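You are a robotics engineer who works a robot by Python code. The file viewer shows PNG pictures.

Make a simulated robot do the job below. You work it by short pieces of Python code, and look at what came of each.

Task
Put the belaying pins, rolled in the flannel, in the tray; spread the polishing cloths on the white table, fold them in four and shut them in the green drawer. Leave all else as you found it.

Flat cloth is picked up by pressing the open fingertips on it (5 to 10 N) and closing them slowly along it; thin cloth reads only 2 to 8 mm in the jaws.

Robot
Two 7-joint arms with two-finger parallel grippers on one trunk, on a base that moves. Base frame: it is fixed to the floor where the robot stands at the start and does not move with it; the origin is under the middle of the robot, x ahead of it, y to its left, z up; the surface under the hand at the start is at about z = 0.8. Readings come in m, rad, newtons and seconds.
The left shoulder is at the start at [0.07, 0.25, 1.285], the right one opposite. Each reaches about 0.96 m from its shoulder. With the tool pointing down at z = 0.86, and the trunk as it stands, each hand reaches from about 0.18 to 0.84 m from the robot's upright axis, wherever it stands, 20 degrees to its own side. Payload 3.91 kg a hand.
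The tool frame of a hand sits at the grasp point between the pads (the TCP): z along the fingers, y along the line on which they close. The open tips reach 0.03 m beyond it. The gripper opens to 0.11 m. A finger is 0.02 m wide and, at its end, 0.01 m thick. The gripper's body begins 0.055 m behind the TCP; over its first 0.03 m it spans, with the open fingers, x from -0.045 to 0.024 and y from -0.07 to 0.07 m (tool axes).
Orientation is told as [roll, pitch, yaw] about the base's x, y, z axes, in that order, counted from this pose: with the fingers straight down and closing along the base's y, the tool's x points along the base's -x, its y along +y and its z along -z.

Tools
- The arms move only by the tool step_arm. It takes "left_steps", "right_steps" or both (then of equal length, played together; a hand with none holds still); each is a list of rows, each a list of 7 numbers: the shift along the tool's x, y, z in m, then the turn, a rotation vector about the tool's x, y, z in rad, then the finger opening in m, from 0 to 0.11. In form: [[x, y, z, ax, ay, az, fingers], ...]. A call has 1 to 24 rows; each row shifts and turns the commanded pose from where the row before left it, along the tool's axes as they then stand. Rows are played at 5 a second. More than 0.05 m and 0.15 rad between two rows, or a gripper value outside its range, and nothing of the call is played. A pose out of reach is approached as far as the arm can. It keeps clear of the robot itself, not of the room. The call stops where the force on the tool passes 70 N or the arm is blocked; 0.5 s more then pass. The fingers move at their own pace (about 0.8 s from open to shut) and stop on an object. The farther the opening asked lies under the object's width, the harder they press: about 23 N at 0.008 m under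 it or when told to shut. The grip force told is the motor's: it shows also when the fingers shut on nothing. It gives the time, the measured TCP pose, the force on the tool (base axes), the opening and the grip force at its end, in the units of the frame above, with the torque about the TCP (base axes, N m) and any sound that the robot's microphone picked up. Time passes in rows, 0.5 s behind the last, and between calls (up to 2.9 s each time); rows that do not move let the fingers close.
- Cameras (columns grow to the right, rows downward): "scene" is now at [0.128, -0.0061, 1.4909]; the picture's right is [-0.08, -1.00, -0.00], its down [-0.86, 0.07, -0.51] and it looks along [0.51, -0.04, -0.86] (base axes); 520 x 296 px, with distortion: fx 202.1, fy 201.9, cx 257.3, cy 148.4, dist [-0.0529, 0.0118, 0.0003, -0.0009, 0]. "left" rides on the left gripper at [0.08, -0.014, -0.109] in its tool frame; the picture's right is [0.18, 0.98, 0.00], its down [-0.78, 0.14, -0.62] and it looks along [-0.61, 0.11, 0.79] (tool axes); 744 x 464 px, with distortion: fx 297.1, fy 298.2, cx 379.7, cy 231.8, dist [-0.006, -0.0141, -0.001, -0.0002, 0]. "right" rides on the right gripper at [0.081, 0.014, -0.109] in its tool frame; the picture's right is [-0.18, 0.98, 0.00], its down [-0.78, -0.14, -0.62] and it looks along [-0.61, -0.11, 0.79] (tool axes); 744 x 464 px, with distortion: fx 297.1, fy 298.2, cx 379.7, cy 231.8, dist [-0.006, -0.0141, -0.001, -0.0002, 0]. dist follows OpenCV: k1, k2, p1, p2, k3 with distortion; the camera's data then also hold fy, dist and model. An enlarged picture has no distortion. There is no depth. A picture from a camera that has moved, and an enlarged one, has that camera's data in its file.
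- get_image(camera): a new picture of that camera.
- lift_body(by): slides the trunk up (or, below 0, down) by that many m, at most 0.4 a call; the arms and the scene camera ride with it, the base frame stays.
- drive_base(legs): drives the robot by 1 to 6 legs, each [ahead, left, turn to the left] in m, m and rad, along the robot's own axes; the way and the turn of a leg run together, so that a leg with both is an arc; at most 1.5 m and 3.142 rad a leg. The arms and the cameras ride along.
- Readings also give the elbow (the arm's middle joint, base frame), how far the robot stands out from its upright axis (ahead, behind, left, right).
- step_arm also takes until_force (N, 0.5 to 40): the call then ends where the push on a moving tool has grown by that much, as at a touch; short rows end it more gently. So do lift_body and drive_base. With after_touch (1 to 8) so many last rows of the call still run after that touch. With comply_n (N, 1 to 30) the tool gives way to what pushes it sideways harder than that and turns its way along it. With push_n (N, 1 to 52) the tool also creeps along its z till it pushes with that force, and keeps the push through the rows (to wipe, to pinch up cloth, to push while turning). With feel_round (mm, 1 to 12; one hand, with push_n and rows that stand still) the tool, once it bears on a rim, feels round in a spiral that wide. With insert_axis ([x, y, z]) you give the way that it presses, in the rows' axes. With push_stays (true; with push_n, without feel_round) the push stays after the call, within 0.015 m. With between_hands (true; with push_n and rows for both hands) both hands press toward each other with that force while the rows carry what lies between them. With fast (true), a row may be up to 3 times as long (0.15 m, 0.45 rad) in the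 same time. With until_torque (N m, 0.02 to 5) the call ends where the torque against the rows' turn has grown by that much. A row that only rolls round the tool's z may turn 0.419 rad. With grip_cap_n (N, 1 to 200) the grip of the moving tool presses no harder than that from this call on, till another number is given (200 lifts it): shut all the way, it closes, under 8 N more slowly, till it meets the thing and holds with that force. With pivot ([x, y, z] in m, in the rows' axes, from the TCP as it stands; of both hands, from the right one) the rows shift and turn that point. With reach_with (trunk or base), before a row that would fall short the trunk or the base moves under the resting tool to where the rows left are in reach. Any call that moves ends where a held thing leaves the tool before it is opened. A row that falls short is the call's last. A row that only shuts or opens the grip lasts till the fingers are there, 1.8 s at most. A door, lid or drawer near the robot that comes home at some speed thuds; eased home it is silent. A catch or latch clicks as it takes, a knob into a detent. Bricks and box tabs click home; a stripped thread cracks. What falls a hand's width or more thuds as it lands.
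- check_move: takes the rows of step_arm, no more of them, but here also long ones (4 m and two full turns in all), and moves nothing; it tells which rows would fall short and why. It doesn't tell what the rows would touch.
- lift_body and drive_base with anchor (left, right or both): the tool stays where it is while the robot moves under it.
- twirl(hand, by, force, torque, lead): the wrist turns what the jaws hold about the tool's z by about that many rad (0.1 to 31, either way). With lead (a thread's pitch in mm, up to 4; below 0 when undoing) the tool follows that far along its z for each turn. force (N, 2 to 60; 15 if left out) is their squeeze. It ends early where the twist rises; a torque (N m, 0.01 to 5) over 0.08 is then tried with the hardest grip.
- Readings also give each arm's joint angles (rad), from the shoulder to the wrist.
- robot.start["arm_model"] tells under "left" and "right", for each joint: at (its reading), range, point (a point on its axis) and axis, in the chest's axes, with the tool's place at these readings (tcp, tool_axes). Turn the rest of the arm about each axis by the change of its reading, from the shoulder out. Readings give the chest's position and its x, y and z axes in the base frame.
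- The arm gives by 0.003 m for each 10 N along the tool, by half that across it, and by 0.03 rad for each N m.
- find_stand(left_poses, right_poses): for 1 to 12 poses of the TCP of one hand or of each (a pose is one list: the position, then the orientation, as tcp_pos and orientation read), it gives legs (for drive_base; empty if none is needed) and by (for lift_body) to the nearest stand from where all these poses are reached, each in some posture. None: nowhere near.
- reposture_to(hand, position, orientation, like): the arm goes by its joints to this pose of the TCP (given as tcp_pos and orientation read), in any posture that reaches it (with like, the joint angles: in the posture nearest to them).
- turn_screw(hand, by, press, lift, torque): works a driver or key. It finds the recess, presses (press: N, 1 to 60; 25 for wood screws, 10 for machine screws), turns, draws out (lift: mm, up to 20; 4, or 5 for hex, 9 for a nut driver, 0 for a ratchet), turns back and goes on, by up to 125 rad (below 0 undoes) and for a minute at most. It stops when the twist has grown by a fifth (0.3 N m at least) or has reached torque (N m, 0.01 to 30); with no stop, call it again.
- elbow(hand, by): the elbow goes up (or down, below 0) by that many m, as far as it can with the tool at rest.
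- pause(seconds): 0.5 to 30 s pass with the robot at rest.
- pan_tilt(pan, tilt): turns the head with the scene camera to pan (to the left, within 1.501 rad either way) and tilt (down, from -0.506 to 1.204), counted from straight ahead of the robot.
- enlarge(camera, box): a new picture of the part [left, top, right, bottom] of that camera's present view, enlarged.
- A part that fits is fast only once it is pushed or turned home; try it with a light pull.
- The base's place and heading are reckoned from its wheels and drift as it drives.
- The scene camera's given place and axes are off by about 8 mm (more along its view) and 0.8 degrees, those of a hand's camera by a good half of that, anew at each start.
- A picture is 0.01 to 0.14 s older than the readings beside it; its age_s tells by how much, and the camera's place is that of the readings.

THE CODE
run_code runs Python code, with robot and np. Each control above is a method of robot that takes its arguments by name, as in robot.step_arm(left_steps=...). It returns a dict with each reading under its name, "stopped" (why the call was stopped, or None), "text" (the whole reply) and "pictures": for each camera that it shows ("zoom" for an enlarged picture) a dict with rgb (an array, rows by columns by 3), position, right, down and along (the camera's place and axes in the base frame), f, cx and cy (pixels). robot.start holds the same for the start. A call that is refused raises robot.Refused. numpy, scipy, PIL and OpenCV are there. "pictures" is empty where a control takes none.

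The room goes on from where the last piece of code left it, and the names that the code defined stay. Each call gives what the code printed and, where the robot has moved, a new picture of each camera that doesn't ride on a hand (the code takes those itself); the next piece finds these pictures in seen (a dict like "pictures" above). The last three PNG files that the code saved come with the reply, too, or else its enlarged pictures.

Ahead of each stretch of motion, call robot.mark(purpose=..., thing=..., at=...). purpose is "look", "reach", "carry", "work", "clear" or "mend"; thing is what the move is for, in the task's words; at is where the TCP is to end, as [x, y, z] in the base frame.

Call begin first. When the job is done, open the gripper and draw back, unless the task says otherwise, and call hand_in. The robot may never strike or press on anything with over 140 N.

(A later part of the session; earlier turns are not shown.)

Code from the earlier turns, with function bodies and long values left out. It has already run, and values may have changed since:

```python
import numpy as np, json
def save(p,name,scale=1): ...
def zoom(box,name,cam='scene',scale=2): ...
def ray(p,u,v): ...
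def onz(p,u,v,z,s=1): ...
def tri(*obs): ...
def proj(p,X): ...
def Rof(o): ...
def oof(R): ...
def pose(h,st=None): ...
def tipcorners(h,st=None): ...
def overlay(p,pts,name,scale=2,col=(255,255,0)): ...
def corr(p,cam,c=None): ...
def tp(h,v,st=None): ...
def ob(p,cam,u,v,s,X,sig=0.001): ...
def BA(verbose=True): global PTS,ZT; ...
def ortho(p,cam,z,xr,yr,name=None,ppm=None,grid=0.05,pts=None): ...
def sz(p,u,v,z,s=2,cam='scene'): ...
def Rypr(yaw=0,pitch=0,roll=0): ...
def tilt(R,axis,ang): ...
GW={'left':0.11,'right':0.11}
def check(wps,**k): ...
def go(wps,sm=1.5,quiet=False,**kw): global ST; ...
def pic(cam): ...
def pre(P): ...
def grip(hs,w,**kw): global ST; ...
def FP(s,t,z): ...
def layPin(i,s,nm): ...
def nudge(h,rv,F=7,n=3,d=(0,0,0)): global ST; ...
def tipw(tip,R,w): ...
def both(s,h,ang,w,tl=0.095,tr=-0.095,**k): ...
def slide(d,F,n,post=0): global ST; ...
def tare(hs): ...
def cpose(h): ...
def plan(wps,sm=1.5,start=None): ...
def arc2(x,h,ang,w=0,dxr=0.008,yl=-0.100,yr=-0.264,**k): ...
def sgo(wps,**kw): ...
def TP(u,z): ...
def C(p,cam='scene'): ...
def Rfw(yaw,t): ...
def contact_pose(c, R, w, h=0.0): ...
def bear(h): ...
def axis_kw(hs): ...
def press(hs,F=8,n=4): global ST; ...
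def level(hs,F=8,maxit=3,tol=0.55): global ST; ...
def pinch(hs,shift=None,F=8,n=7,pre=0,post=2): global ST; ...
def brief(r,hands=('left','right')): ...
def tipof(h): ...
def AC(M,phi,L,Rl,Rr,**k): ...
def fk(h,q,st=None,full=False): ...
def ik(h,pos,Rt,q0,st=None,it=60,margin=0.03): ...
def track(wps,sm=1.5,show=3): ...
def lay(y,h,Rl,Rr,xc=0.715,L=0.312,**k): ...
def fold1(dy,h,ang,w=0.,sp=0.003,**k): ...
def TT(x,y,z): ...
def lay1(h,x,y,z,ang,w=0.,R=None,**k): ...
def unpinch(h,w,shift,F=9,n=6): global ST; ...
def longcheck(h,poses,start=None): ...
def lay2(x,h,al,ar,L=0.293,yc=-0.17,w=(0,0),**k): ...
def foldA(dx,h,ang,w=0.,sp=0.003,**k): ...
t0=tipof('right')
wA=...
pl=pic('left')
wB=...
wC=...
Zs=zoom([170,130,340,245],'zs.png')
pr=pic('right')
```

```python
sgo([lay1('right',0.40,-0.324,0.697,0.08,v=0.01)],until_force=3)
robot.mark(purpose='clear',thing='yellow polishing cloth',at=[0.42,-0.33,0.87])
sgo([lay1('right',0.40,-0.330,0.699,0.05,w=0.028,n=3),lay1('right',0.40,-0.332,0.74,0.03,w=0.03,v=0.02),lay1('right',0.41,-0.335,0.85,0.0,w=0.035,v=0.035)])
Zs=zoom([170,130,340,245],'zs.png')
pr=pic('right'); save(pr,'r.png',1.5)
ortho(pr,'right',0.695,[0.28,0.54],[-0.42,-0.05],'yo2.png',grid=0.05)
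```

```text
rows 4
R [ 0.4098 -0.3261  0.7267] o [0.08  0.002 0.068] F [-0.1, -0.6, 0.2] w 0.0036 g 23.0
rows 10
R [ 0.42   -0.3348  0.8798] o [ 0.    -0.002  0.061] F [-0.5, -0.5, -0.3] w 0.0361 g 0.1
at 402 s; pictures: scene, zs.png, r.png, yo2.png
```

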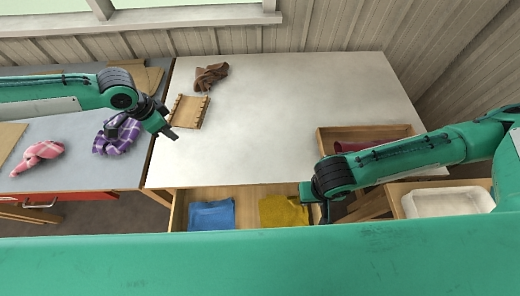

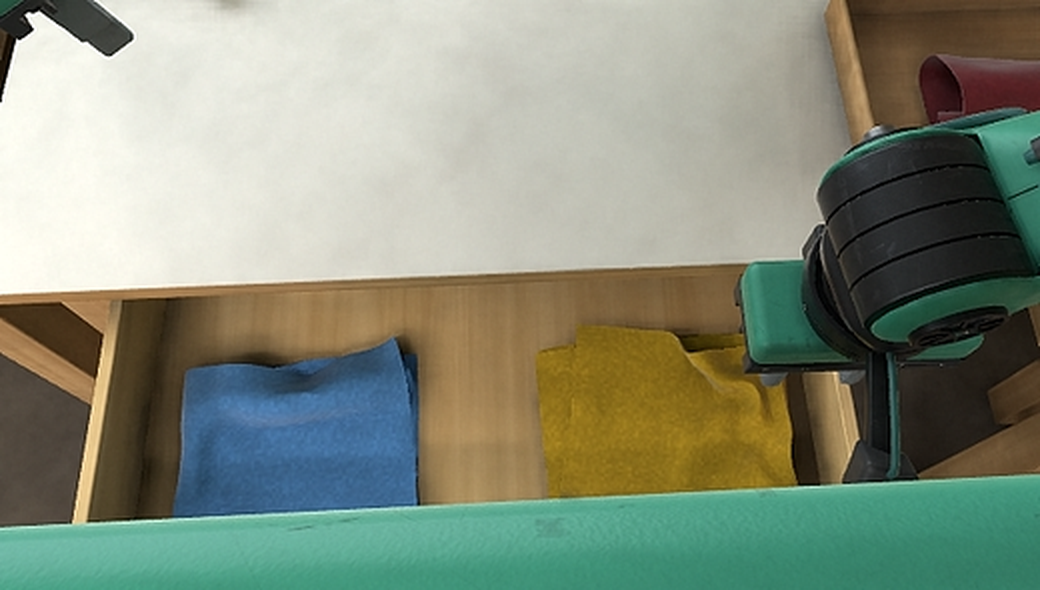

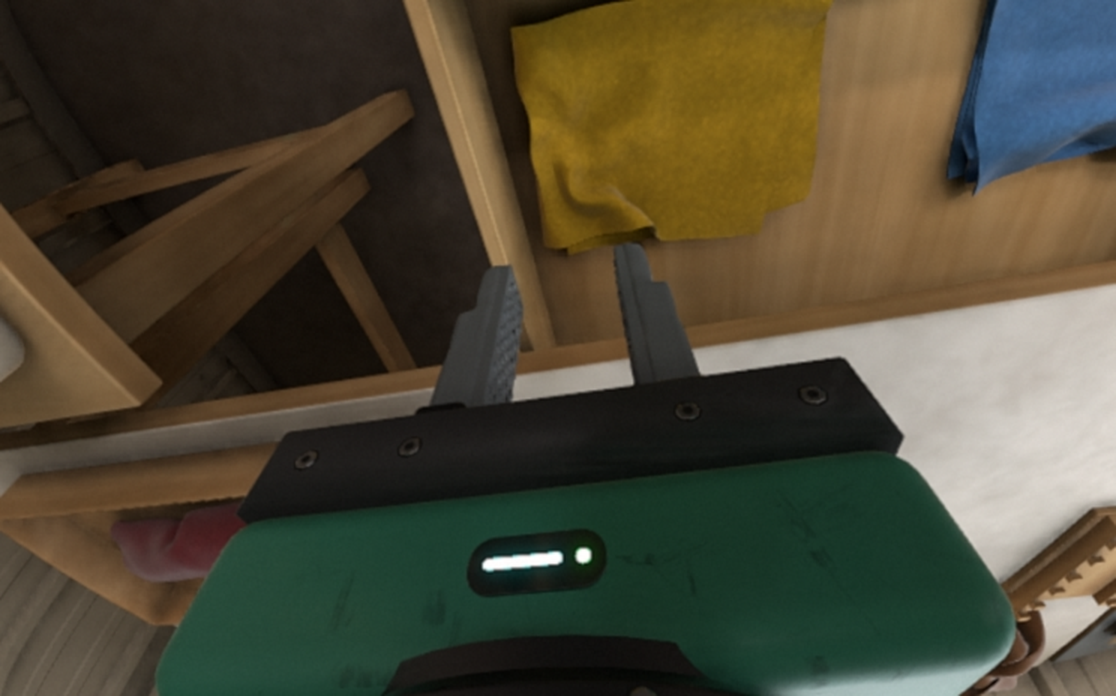

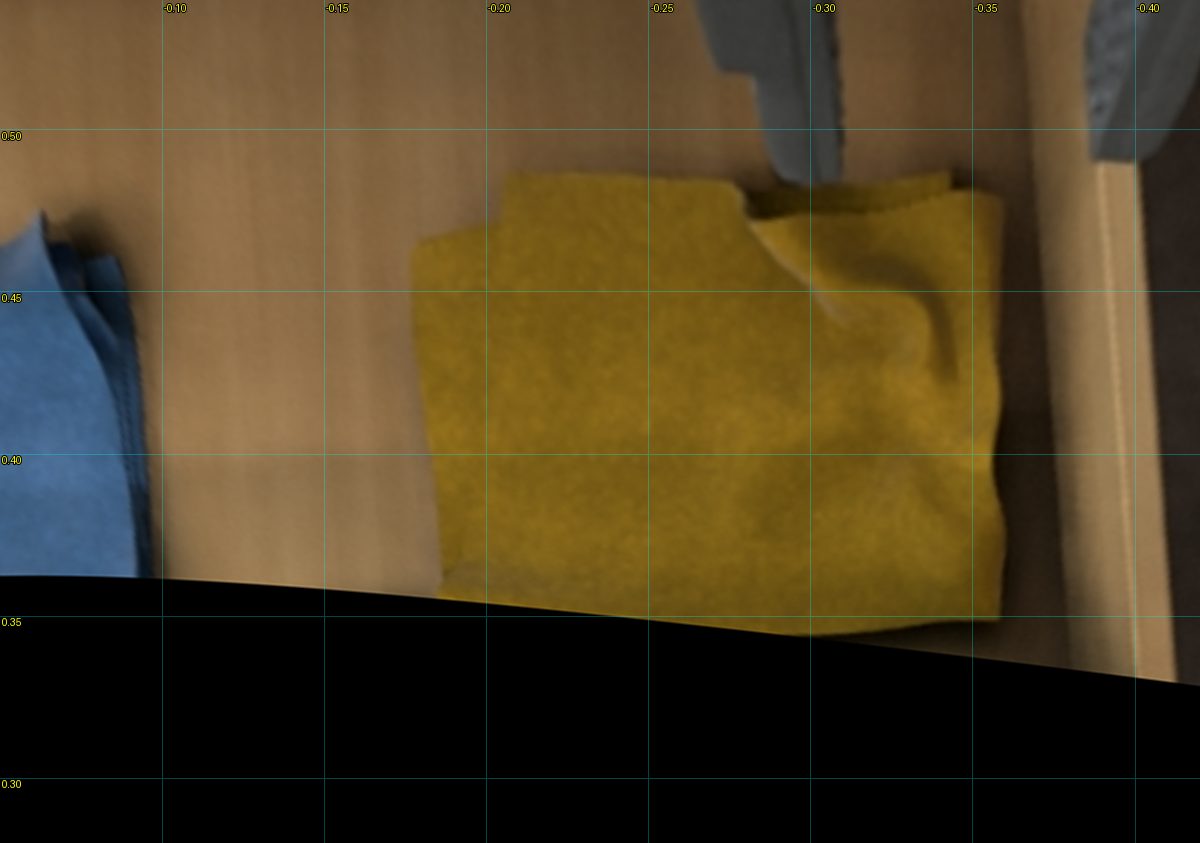

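```python
Zb=zoom([180,54,244,100],'zb.png')
Zb2=zoom([192,74,224,96],'zb2.png')
pl=pic('left')
Zbl=zoom([470,220,610,320],'zl.png',cam='left',scale=1.5)
```

```text
at 402 s; pictures: zb.png, zb2.png, zl.png
```

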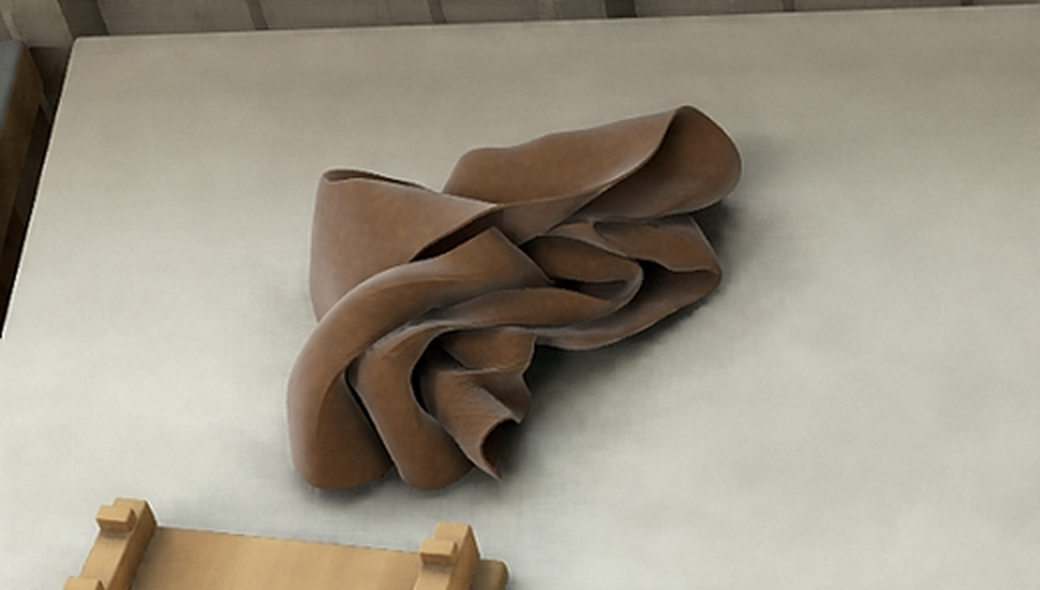

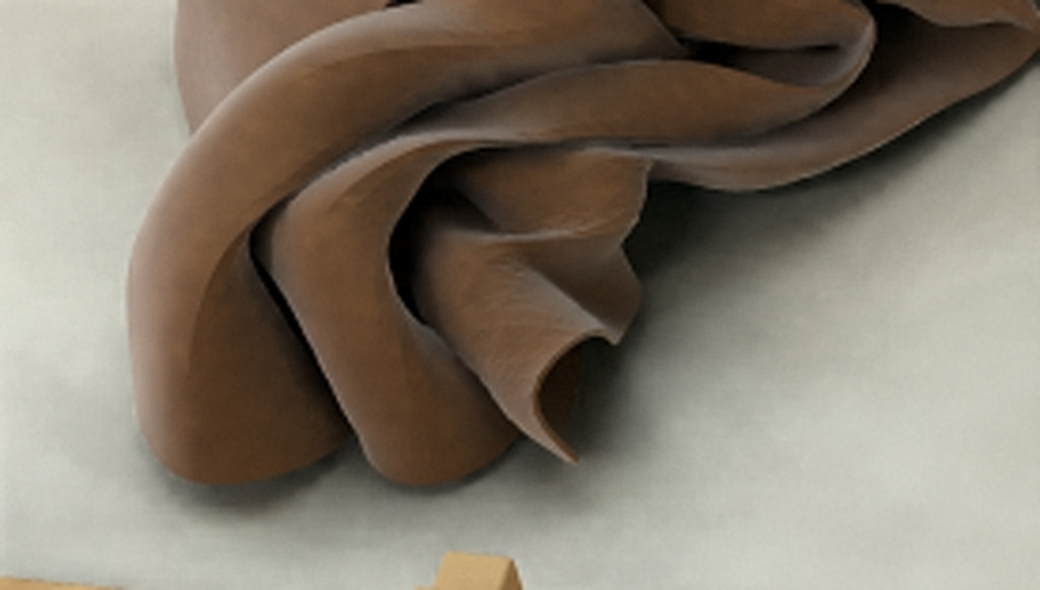

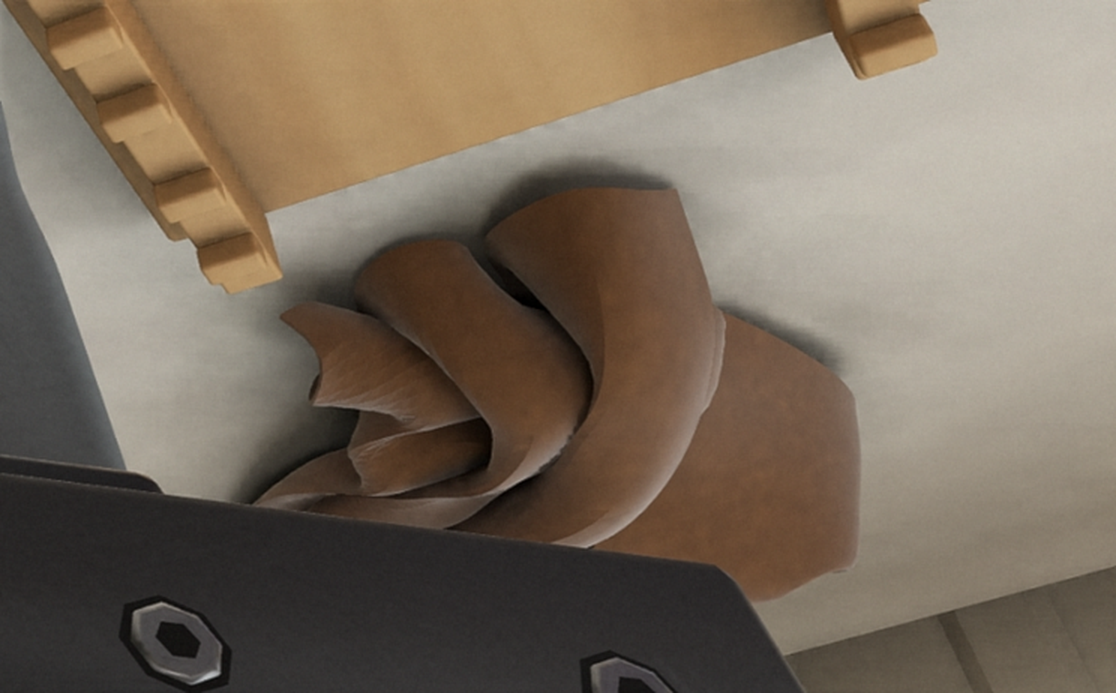

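```python
cS=C(Zb); cS2=C(Zb2); cL=C(Zbl,'left')
for nm,a,b in [('tip',(577,461),(281,317)),('arch far end',(619,344),(313,405)),('arch side',(535,400),(320,368)),('arch root',(430,330),(425,350)),('2nd lobe',(650,162),(365,492)),('rail end',(512,558),(232,293)),('lobe2 bottom',(420,486),(420,240))]:
    print(nm,tri((cS2,*a,2),(cL,*b,1.5)))
print(cS['position'],cL['position'])
```

```text
tip (array([0.9239, 0.0606, 0.8076]), [0.0015, 0.0015])
arch far end (array([0.9451, 0.0552, 0.8166]), [0.0003, 0.0003])
arch side (array([0.9247, 0.0651, 0.8219]), [0.0007, 0.0007])
arch root (array([0.9404, 0.085 , 0.8192]), [0.0033, 0.0033])
2nd lobe (array([0.9801, 0.0524, 0.8236]), [0.0012, 0.0012])
rail end (array([0.8865, 0.0629, 0.8227]), [0.0015, 0.0015])
lobe2 bottom (array([0.9301, 0.0921, 0.796 ]), [0.0007, 0.0007])
[ 0.2573 -0.1807  1.475 ] [0.5166 0.1769 1.0753]
at 402 s; pictures: none, as the robot has not moved
```

```python
cB=np.array([0.935,0.062,0.809]); yawB=1.12
for t in (0.2,0.3,0.4):
    RB=tilt(Rypr(yawB),[0,1,0],-t)
    ps=[tipw([0.78,0.07,0.96],tilt(Rypr(0.3),[0,1,0],-0.3),0.034),tipw(cB-RB[:,2]*0.07,RB,0.034),tipw(cB,RB,0.034)]
    print(t,longcheck('left',ps)); track([dict(left=p_) for p_ in ps],show=6)
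```

```text
0.2 every row is in reach
l 6 [ 1.61  0.83 -1.94  1.85  1.32 -1.03  0.85] 0.0
l 12 [ 1.5   0.54 -1.85  1.35  1.37 -1.07  1.46] 0.0
l 18 [ 1.24  0.08 -1.72  0.34  1.58 -1.01  1.34] 0.0002
0.3 every row is in reach
l 6 [ 1.61  0.83 -1.94  1.85  1.32 -1.03  0.85] 0.0
l 12 [ 1.49  0.57 -1.85  1.4   1.32 -1.04  1.5 ] 0.0
l 18 [ 1.25  0.2  -1.75  0.6   1.46 -0.9   1.53] 0.0
0.4 every row is in reach
l 6 [ 1.61  0.83 -1.94  1.85  1.32 -1.03  0.85] 0.0
l 12 [ 1.49  0.59 -1.85  1.44  1.27 -1.01  1.54] 0.0
l 18 [ 1.25  0.27 -1.76  0.75  1.33 -0.8   1.69] 0.0
at 402 s; pictures: scene
```

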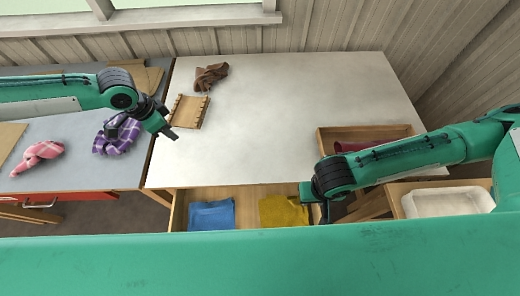

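```python
RB=tilt(Rypr(yawB),[0,1,0],-0.27)
robot.mark(purpose='reach',thing='brown polishing cloth',at=[float(x) for x in tipw(cB,RB,0)[0]])
sgo([dict(left=tipw([0.78,0.075,0.95],tilt(Rypr(0.3),[0,1,0],-0.25),0.034),w=0.15),dict(left=tipw(cB-RB[:,2]*0.06,RB,0.034),v=0.035)])
pl=pic('left'); save(pl,'l.png',1.5)
Zl=zoom([270,80,500,270],'zl.png',cam='left',scale=1.5)
fp=[cB+RB[:,1]*s*a+RB[:,0]*b for s in(-1,1) for a in(0.017,0.027) for b in(-0.01,0.01)]
overlay(C(Zl,'left'),fp+[[0.9239,0.0606,0.8076],[0.9451,0.0552,0.8166]],'zl2.png',scale=1,col=(255,0,255))
```

```text
rows 16
L [0.9116 0.0622 0.8957] o [-0.243 -0.115  1.131] F [0.4, -0.4, 0.2] w 0.0334 g 0.0
at 406 s; pictures: scene, l.png, zl.png, zl2.png
```

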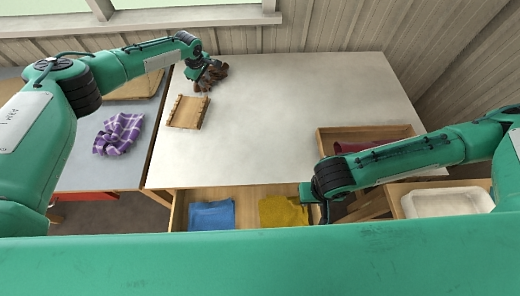

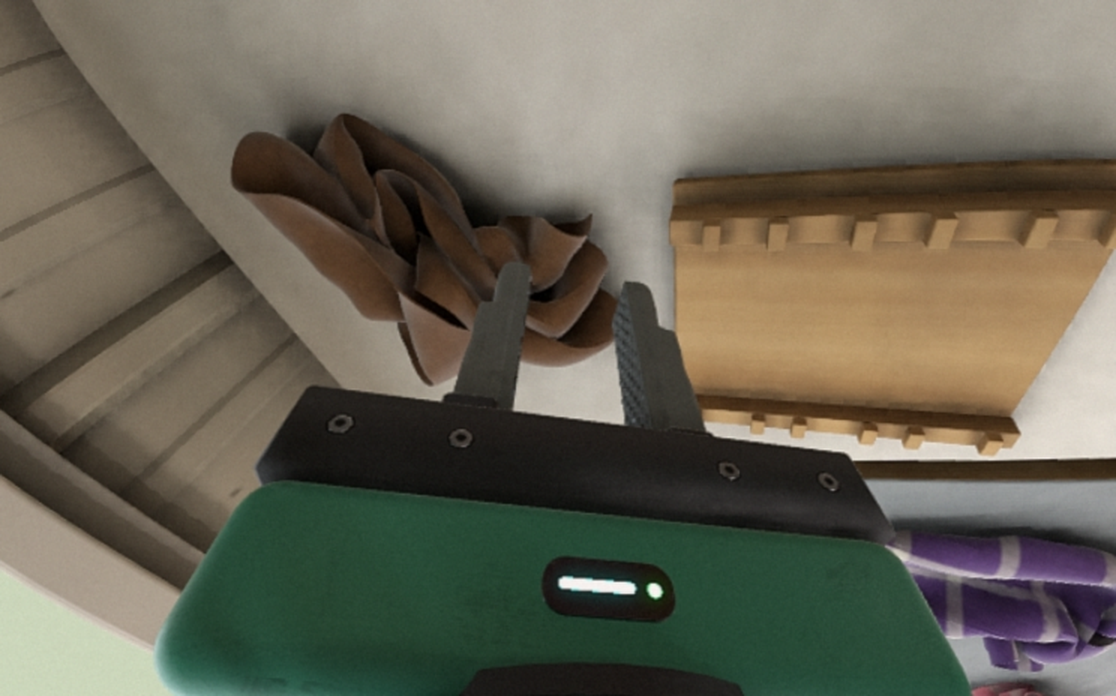

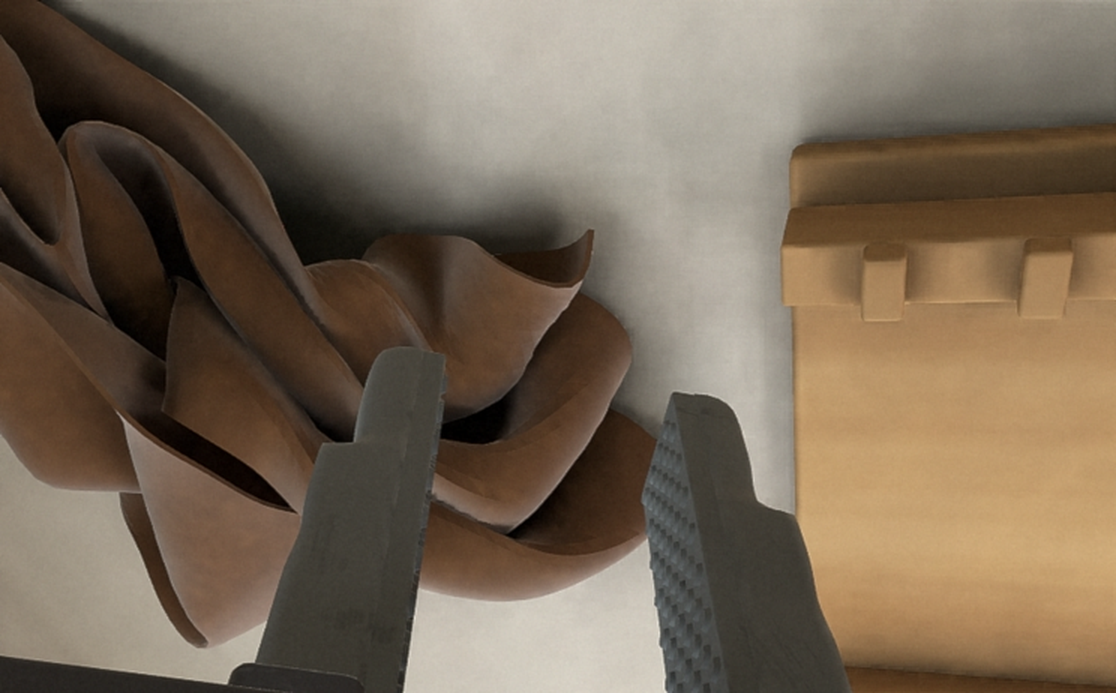

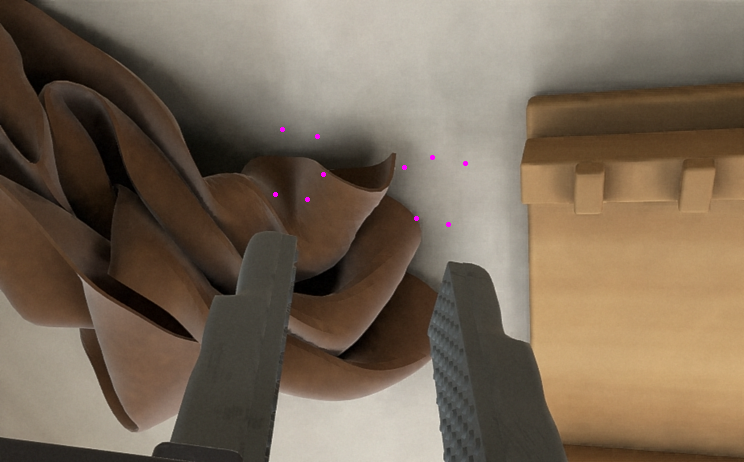

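```python
cL2=C(Zl,'left')
T={}
for nm,a,b,c_ in [('tip',(577,461),(281,317),(593,231)),('far',(619,344),(313,405),(478,243)),('top',(572,343),(322,385),(545,286))]:
    T[nm]=tri((cS2,*a,2),(cL,*b,1.5),(cL2,*c_,1.5)); print(nm,T[nm],onz(cL2,*c_,T[nm][0][2],1.5))
for z in (0.802,0.81,0.82): print('lobe2',z,onz(cL2,585,294,z,1.5),onz(cL2,615,315,z,1.5),onz(cL2,632,355,z,1.5))
ortho(Zl,'left',0.812,[0.89,1.0],[0.02,0.13],'yo.png',grid=0.01,pts=fp)
```

```text
tip (array([0.9268, 0.0595, 0.8049]), [0.0029, 0.0009, 0.0022]) [0.9265 0.0572 0.8049]
far (array([0.9469, 0.0542, 0.8147]), [0.0014, 0.0011, 0.002]) [0.9464 0.0521 0.8147]
top (array([0.935 , 0.0608, 0.821 ]), [0.0035, 0.0019, 0.002]) [0.9329 0.0599 0.821 ]
lobe2 0.802 [0.9325 0.0715 0.802 ] [0.9273 0.0771 0.802 ] [0.9258 0.0869 0.802 ]
lobe2 0.81 [0.9296 0.0678 0.81  ] [0.9246 0.0731 0.81  ] [0.9231 0.0825 0.81  ]
lobe2 0.82 [0.926 0.063 0.82 ] [0.9212 0.0681 0.82  ] [0.9198 0.077  0.82  ]
at 406 s; pictures: yo.png
```

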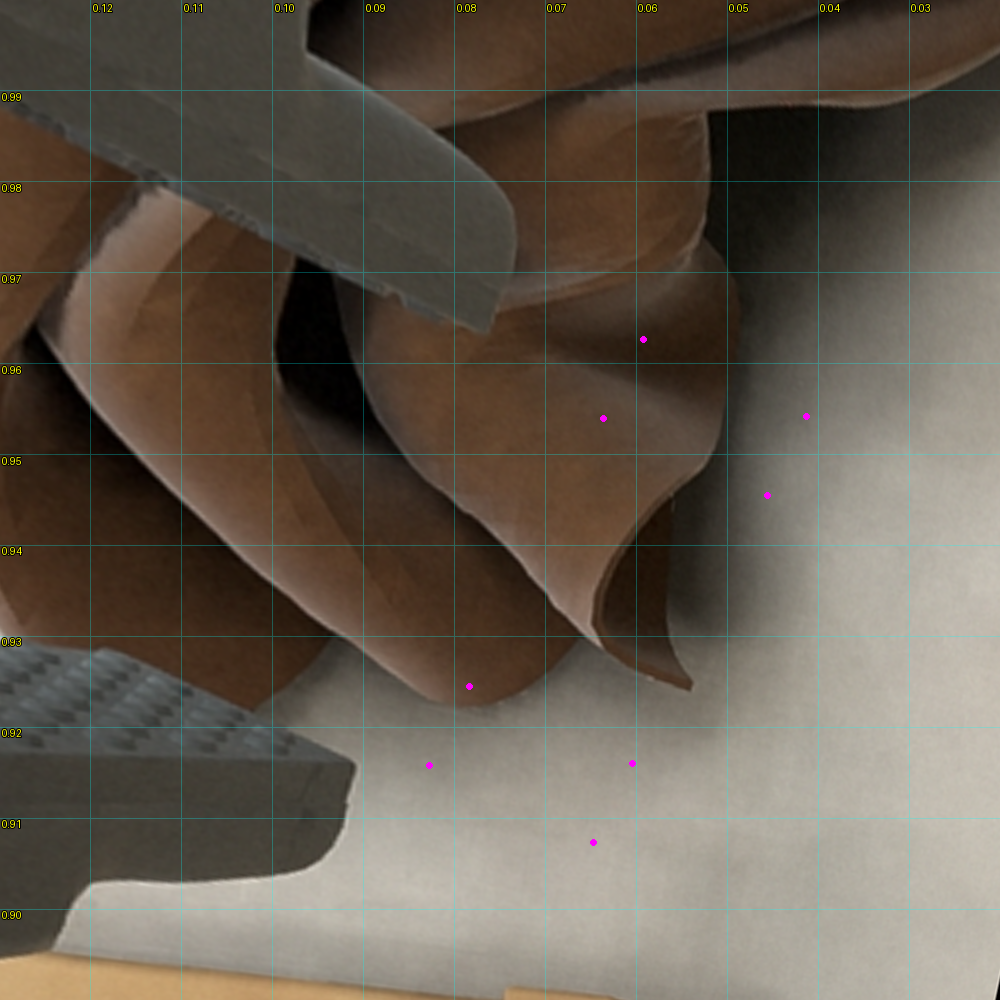

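```python
cB=np.array([0.938,0.0585,0.8095]); RB=tilt(Rypr(1.45),[0,1,0],-0.25)
sgo([dict(left=tipw(cB-RB[:,2]*0.025,RB,0.036),v=0.02),dict(left=tipw(cB,RB,0.036),v=0.012)])
Zl=zoom([270,80,500,270],'zl.png',cam='left',scale=1.5)
Zs=zoom([180,54,244,100],'zb.png')
```

```text
rows 6
L [0.9307 0.0592 0.8385] o [-0.249 -0.028  1.454] F [0.1, -0.1, 0.6] w 0.0363 g 0.1
at 408 s; pictures: scene, zl.png, zb.png
```

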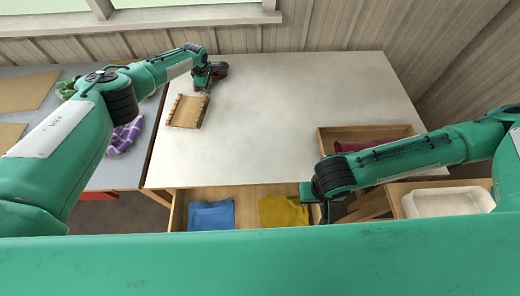

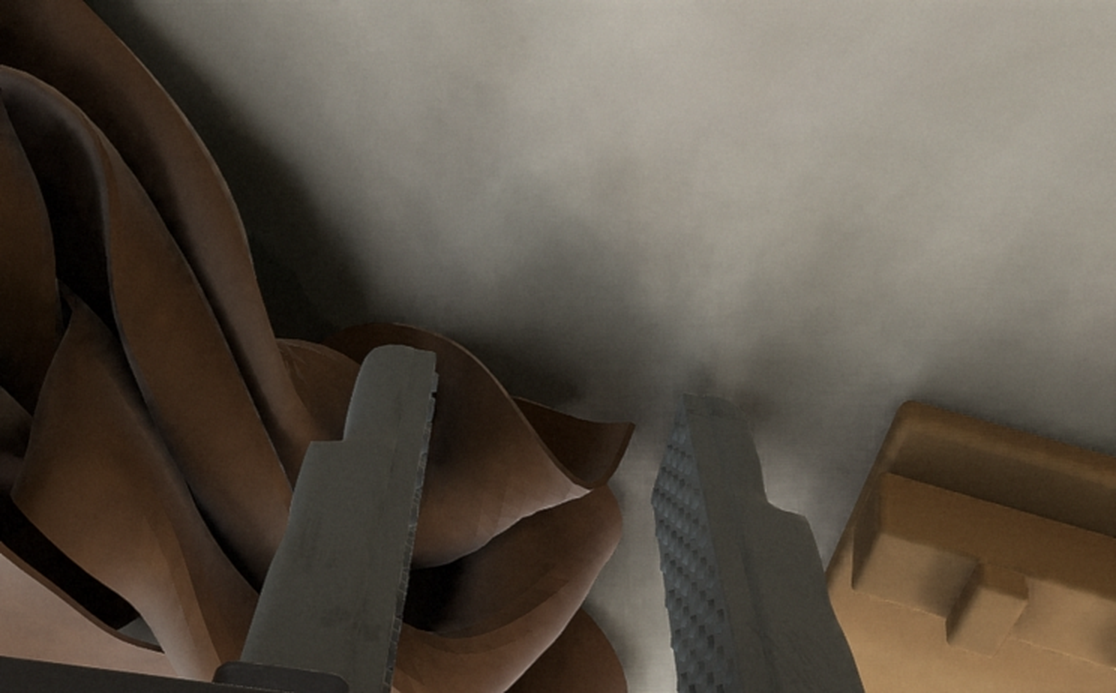

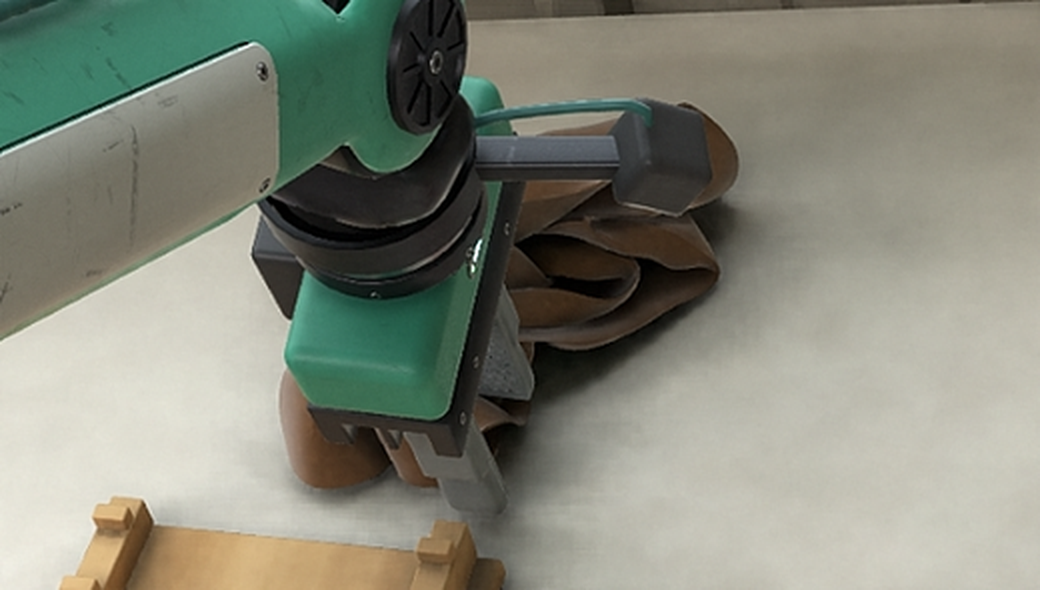

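```python
robot.mark(purpose='work',thing='brown polishing cloth',at=[0.931,0.059,0.838])
ST=robot.step_arm(left_steps=[[0,0,0,0,0,0,w] for w in (0.029,0.021,0.013,0,0,0)]); GW['left']=0.; brief(ST,['left'])
Zl=zoom([270,80,500,270],'zl.png',cam='left',scale=1.5)
Zs=zoom([180,54,244,100],'zb.png')
```

```text
L [0.9301 0.0577 0.8391] o [-0.244 -0.03   1.452] F [0.4, -0.4, 0.4] w 0.0034 g 4.8
at 420 s; pictures: scene, zl.png, zb.png
```

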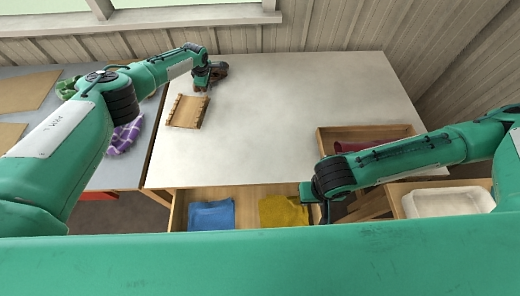

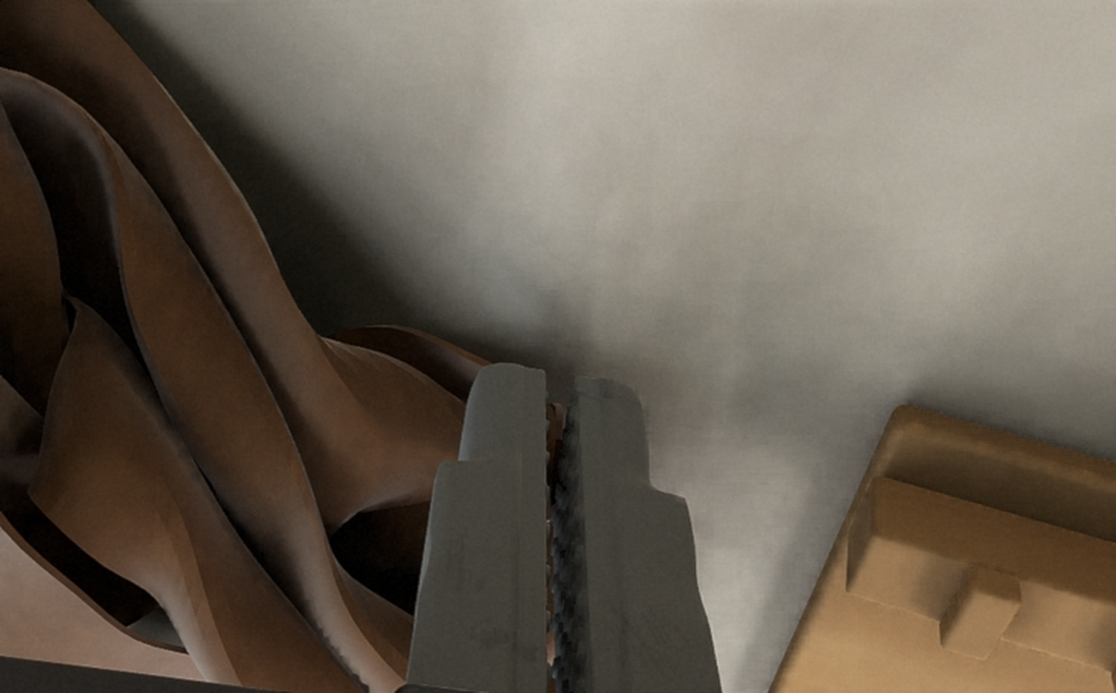

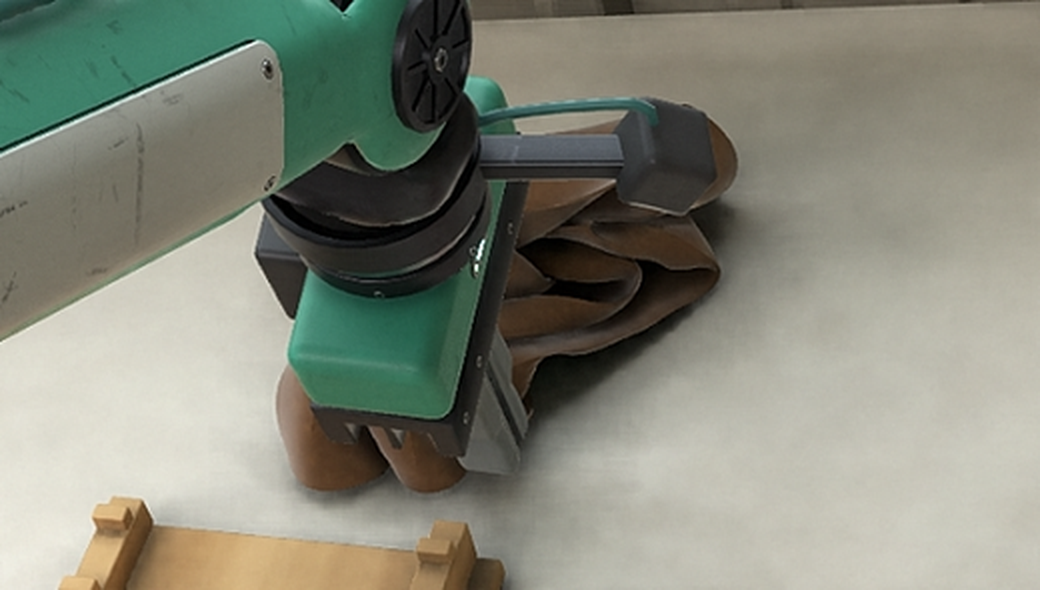

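```python
t0=tipof('left'); tr_=tipof('right')
wps=[dict(left=tipw(t0+[-0.002,-0.004,0.02],RB,0),right=tipw(tr_+[0.02,0,0.02],pose('right')[1],0.034),v=0.01),
     dict(left=tipw([0.945,0.01,0.94],tilt(Rypr(1.4),[0,1,0],-0.28),0),right=tipw([0.53,-0.37,0.94],Rfw(0.4,0.25),0.034),v=0.025)]
sgo(wps)
pl=pic('left'); save(pl,'l.png',1.5)
Zs=zoom([170,20,280,105],'zb.png')
```

```text
rows 10
L [0.9355 0.0112 0.9684] o [-0.278 -0.049  1.411] F [0.2, 0.0, 0.1] w 0.0034 g 4.5
R [ 0.5232 -0.3724  0.9683] o [-0.002 -0.248  0.399] F [0.1, 0.1, -0.4] w 0.0361 g 0.1
at 423 s; pictures: scene, l.png, zb.png
```

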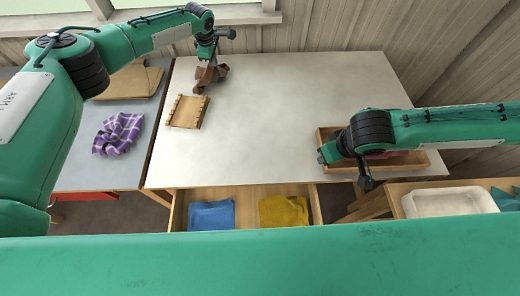

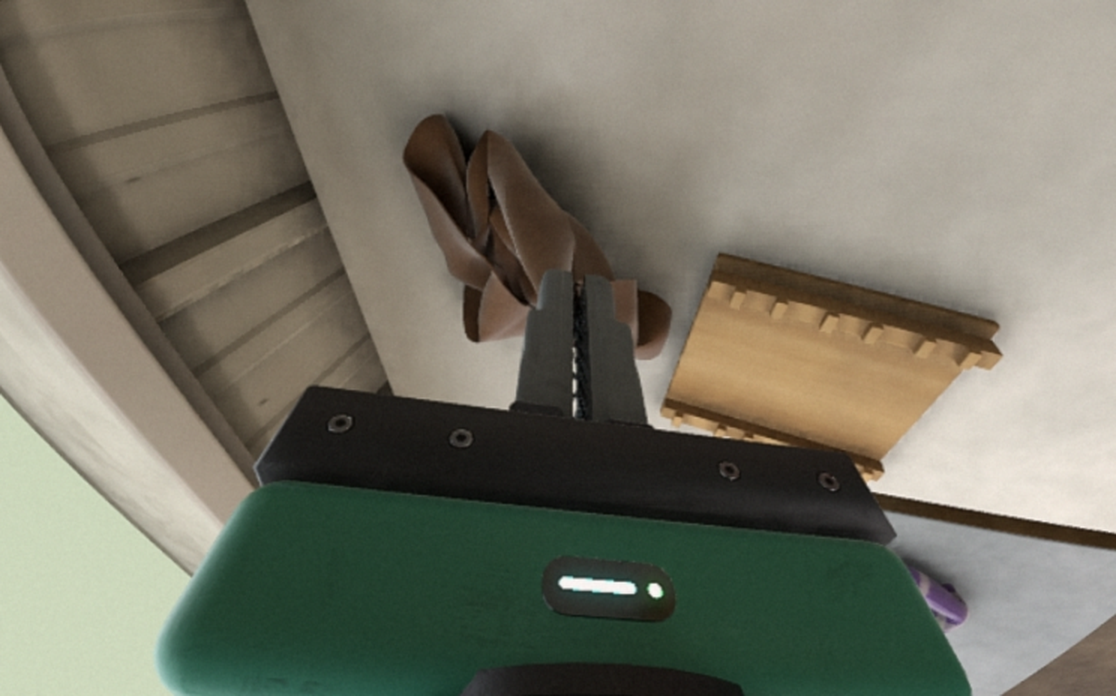

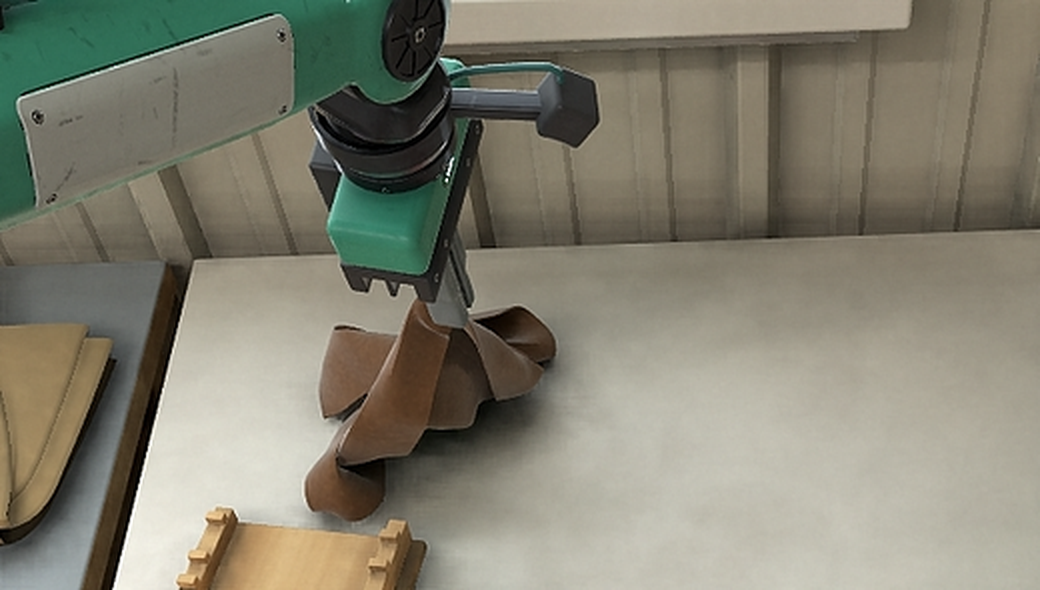

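```python
RVr=Rfw(1.08,0.75)
wps=[dict(left=tipw([0.92,-0.05,1.13],tilt(Rypr(1.35),[0,1,0],-0.35),0),right=tipw([0.63,-0.38,0.99],Rfw(0.8,0.55),0.034),v=0.03),
     dict(left=tipw([0.87,-0.10,1.225],tilt(Rypr(1.32),[0,1,0],-0.33),0),right=tipw([0.67,-0.36,1.005],Rfw(1.0,0.7),0.034),v=0.03),
     dict(left=tipw([0.82,-0.13,1.25],tilt(Rypr(1.3),[0,1,0],-0.3),0),right=tipw([0.69,-0.345,1.01],RVr,0.034),v=0.02)]
track(wps,show=4)
robot.mark(purpose='work',thing='brown polishing cloth',at=[0.81,-0.13,1.28])
sgo(wps)
Zs=zoom([175,20,300,105],'zs.png')
pr=pic('right'); save(pr,'r.png',1.5)
pl=pic('left'); save(pl,'l.png',1.5)
```

```text
l 4 [ 1.57  0.26 -1.73  0.98  1.46 -1.19  2.06] 0.0
l 8 [ 1.71  0.26 -1.69  1.08  1.49 -1.31  2.12] 0.0
l 12 [ 1.84  0.23 -1.64  1.18  1.56 -1.46  2.2 ] 0.0
l 16 [ 1.89  0.23 -1.61  1.29  1.61 -1.53  2.29] 0.0001
r 4 [ 1.44  1.14 -1.86  2.39  0.94 -1.07  0.89] 0.0
r 8 [ 1.5   1.22 -1.85  2.27  1.07 -0.82  0.48] 0.0
r 12 [ 1.52  1.19 -1.85  2.15  1.31 -0.62  0.1 ] 0.0
r 16 [ 1.52  1.15 -1.84  2.07  1.47 -0.56 -0.11] 0.0001
rows 16
L [ 0.8109 -0.1297  1.278 ] o [-0.293 -0.079  1.312] F [0.2, -0.6, 0.2] w 0.0034 g 4.7
R [ 0.68   -0.3639  1.0323] o [ 0.003 -0.759  1.075] F [-0.1, -1.3, 0.5] w 0.0361 g 0.0
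at 428 s; pictures: scene, zs.png, r.png, l.png
```

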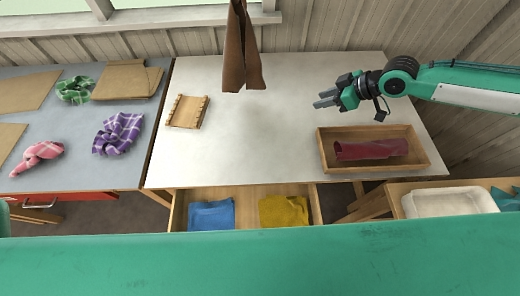

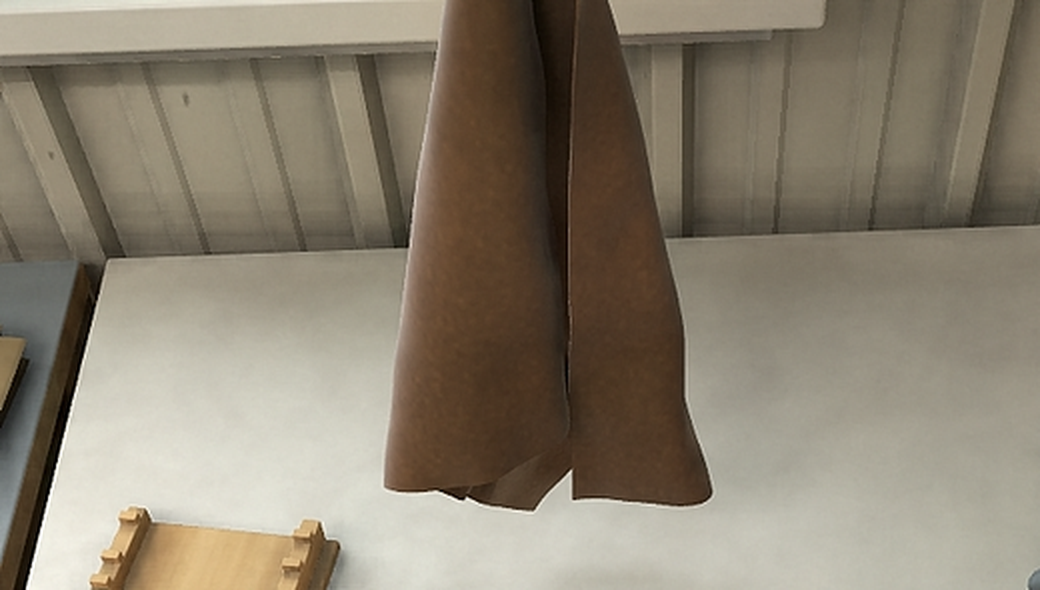

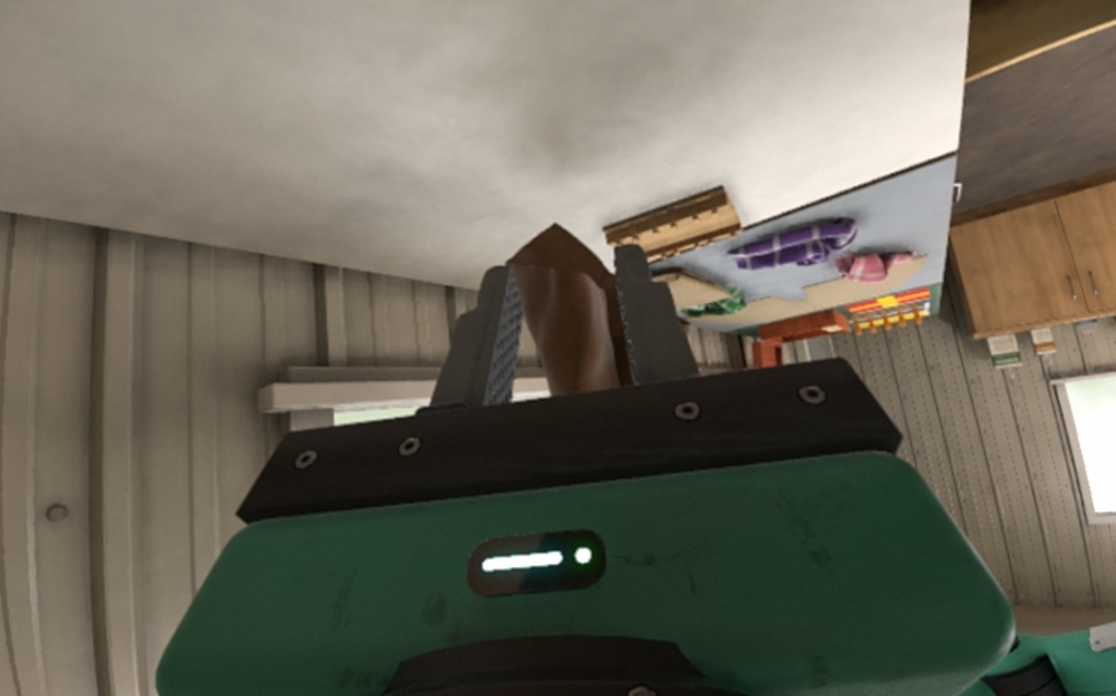

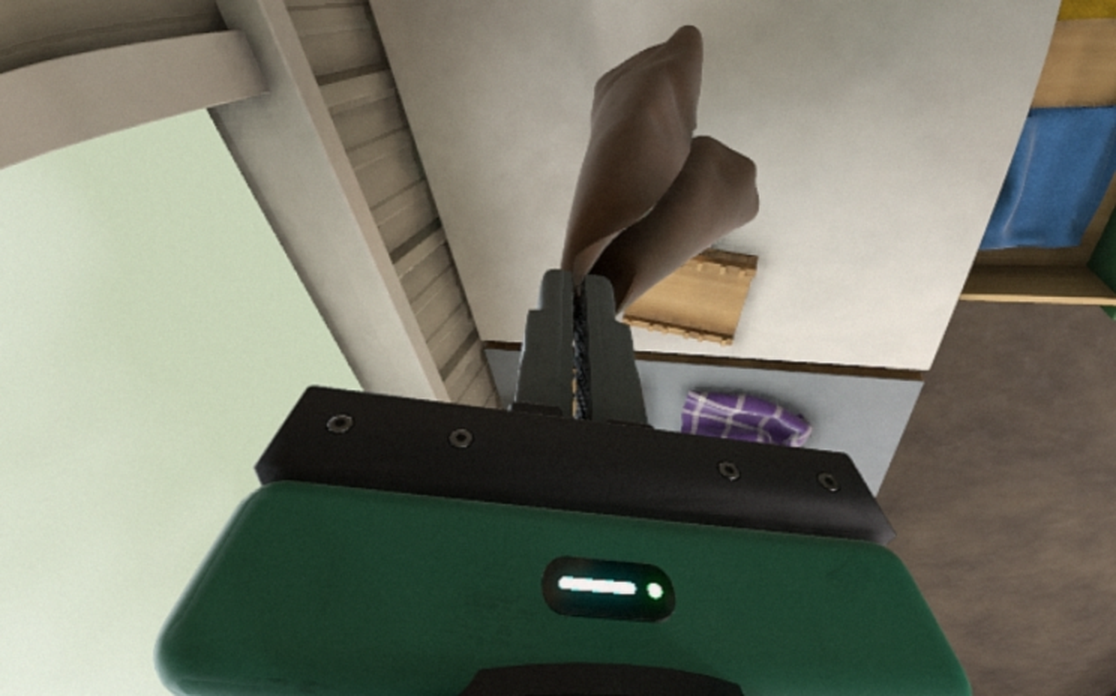

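```python
Zs=zoom([205,55,285,100],'zs.png')
Zr=zoom([300,135,460,275],'zr.png',cam='right',scale=1.5)
Zl=zoom([320,5,560,225],'zl.png',cam='left',scale=1.5)
```

```text
at 431 s; pictures: zs.png, zr.png, zl.png
```

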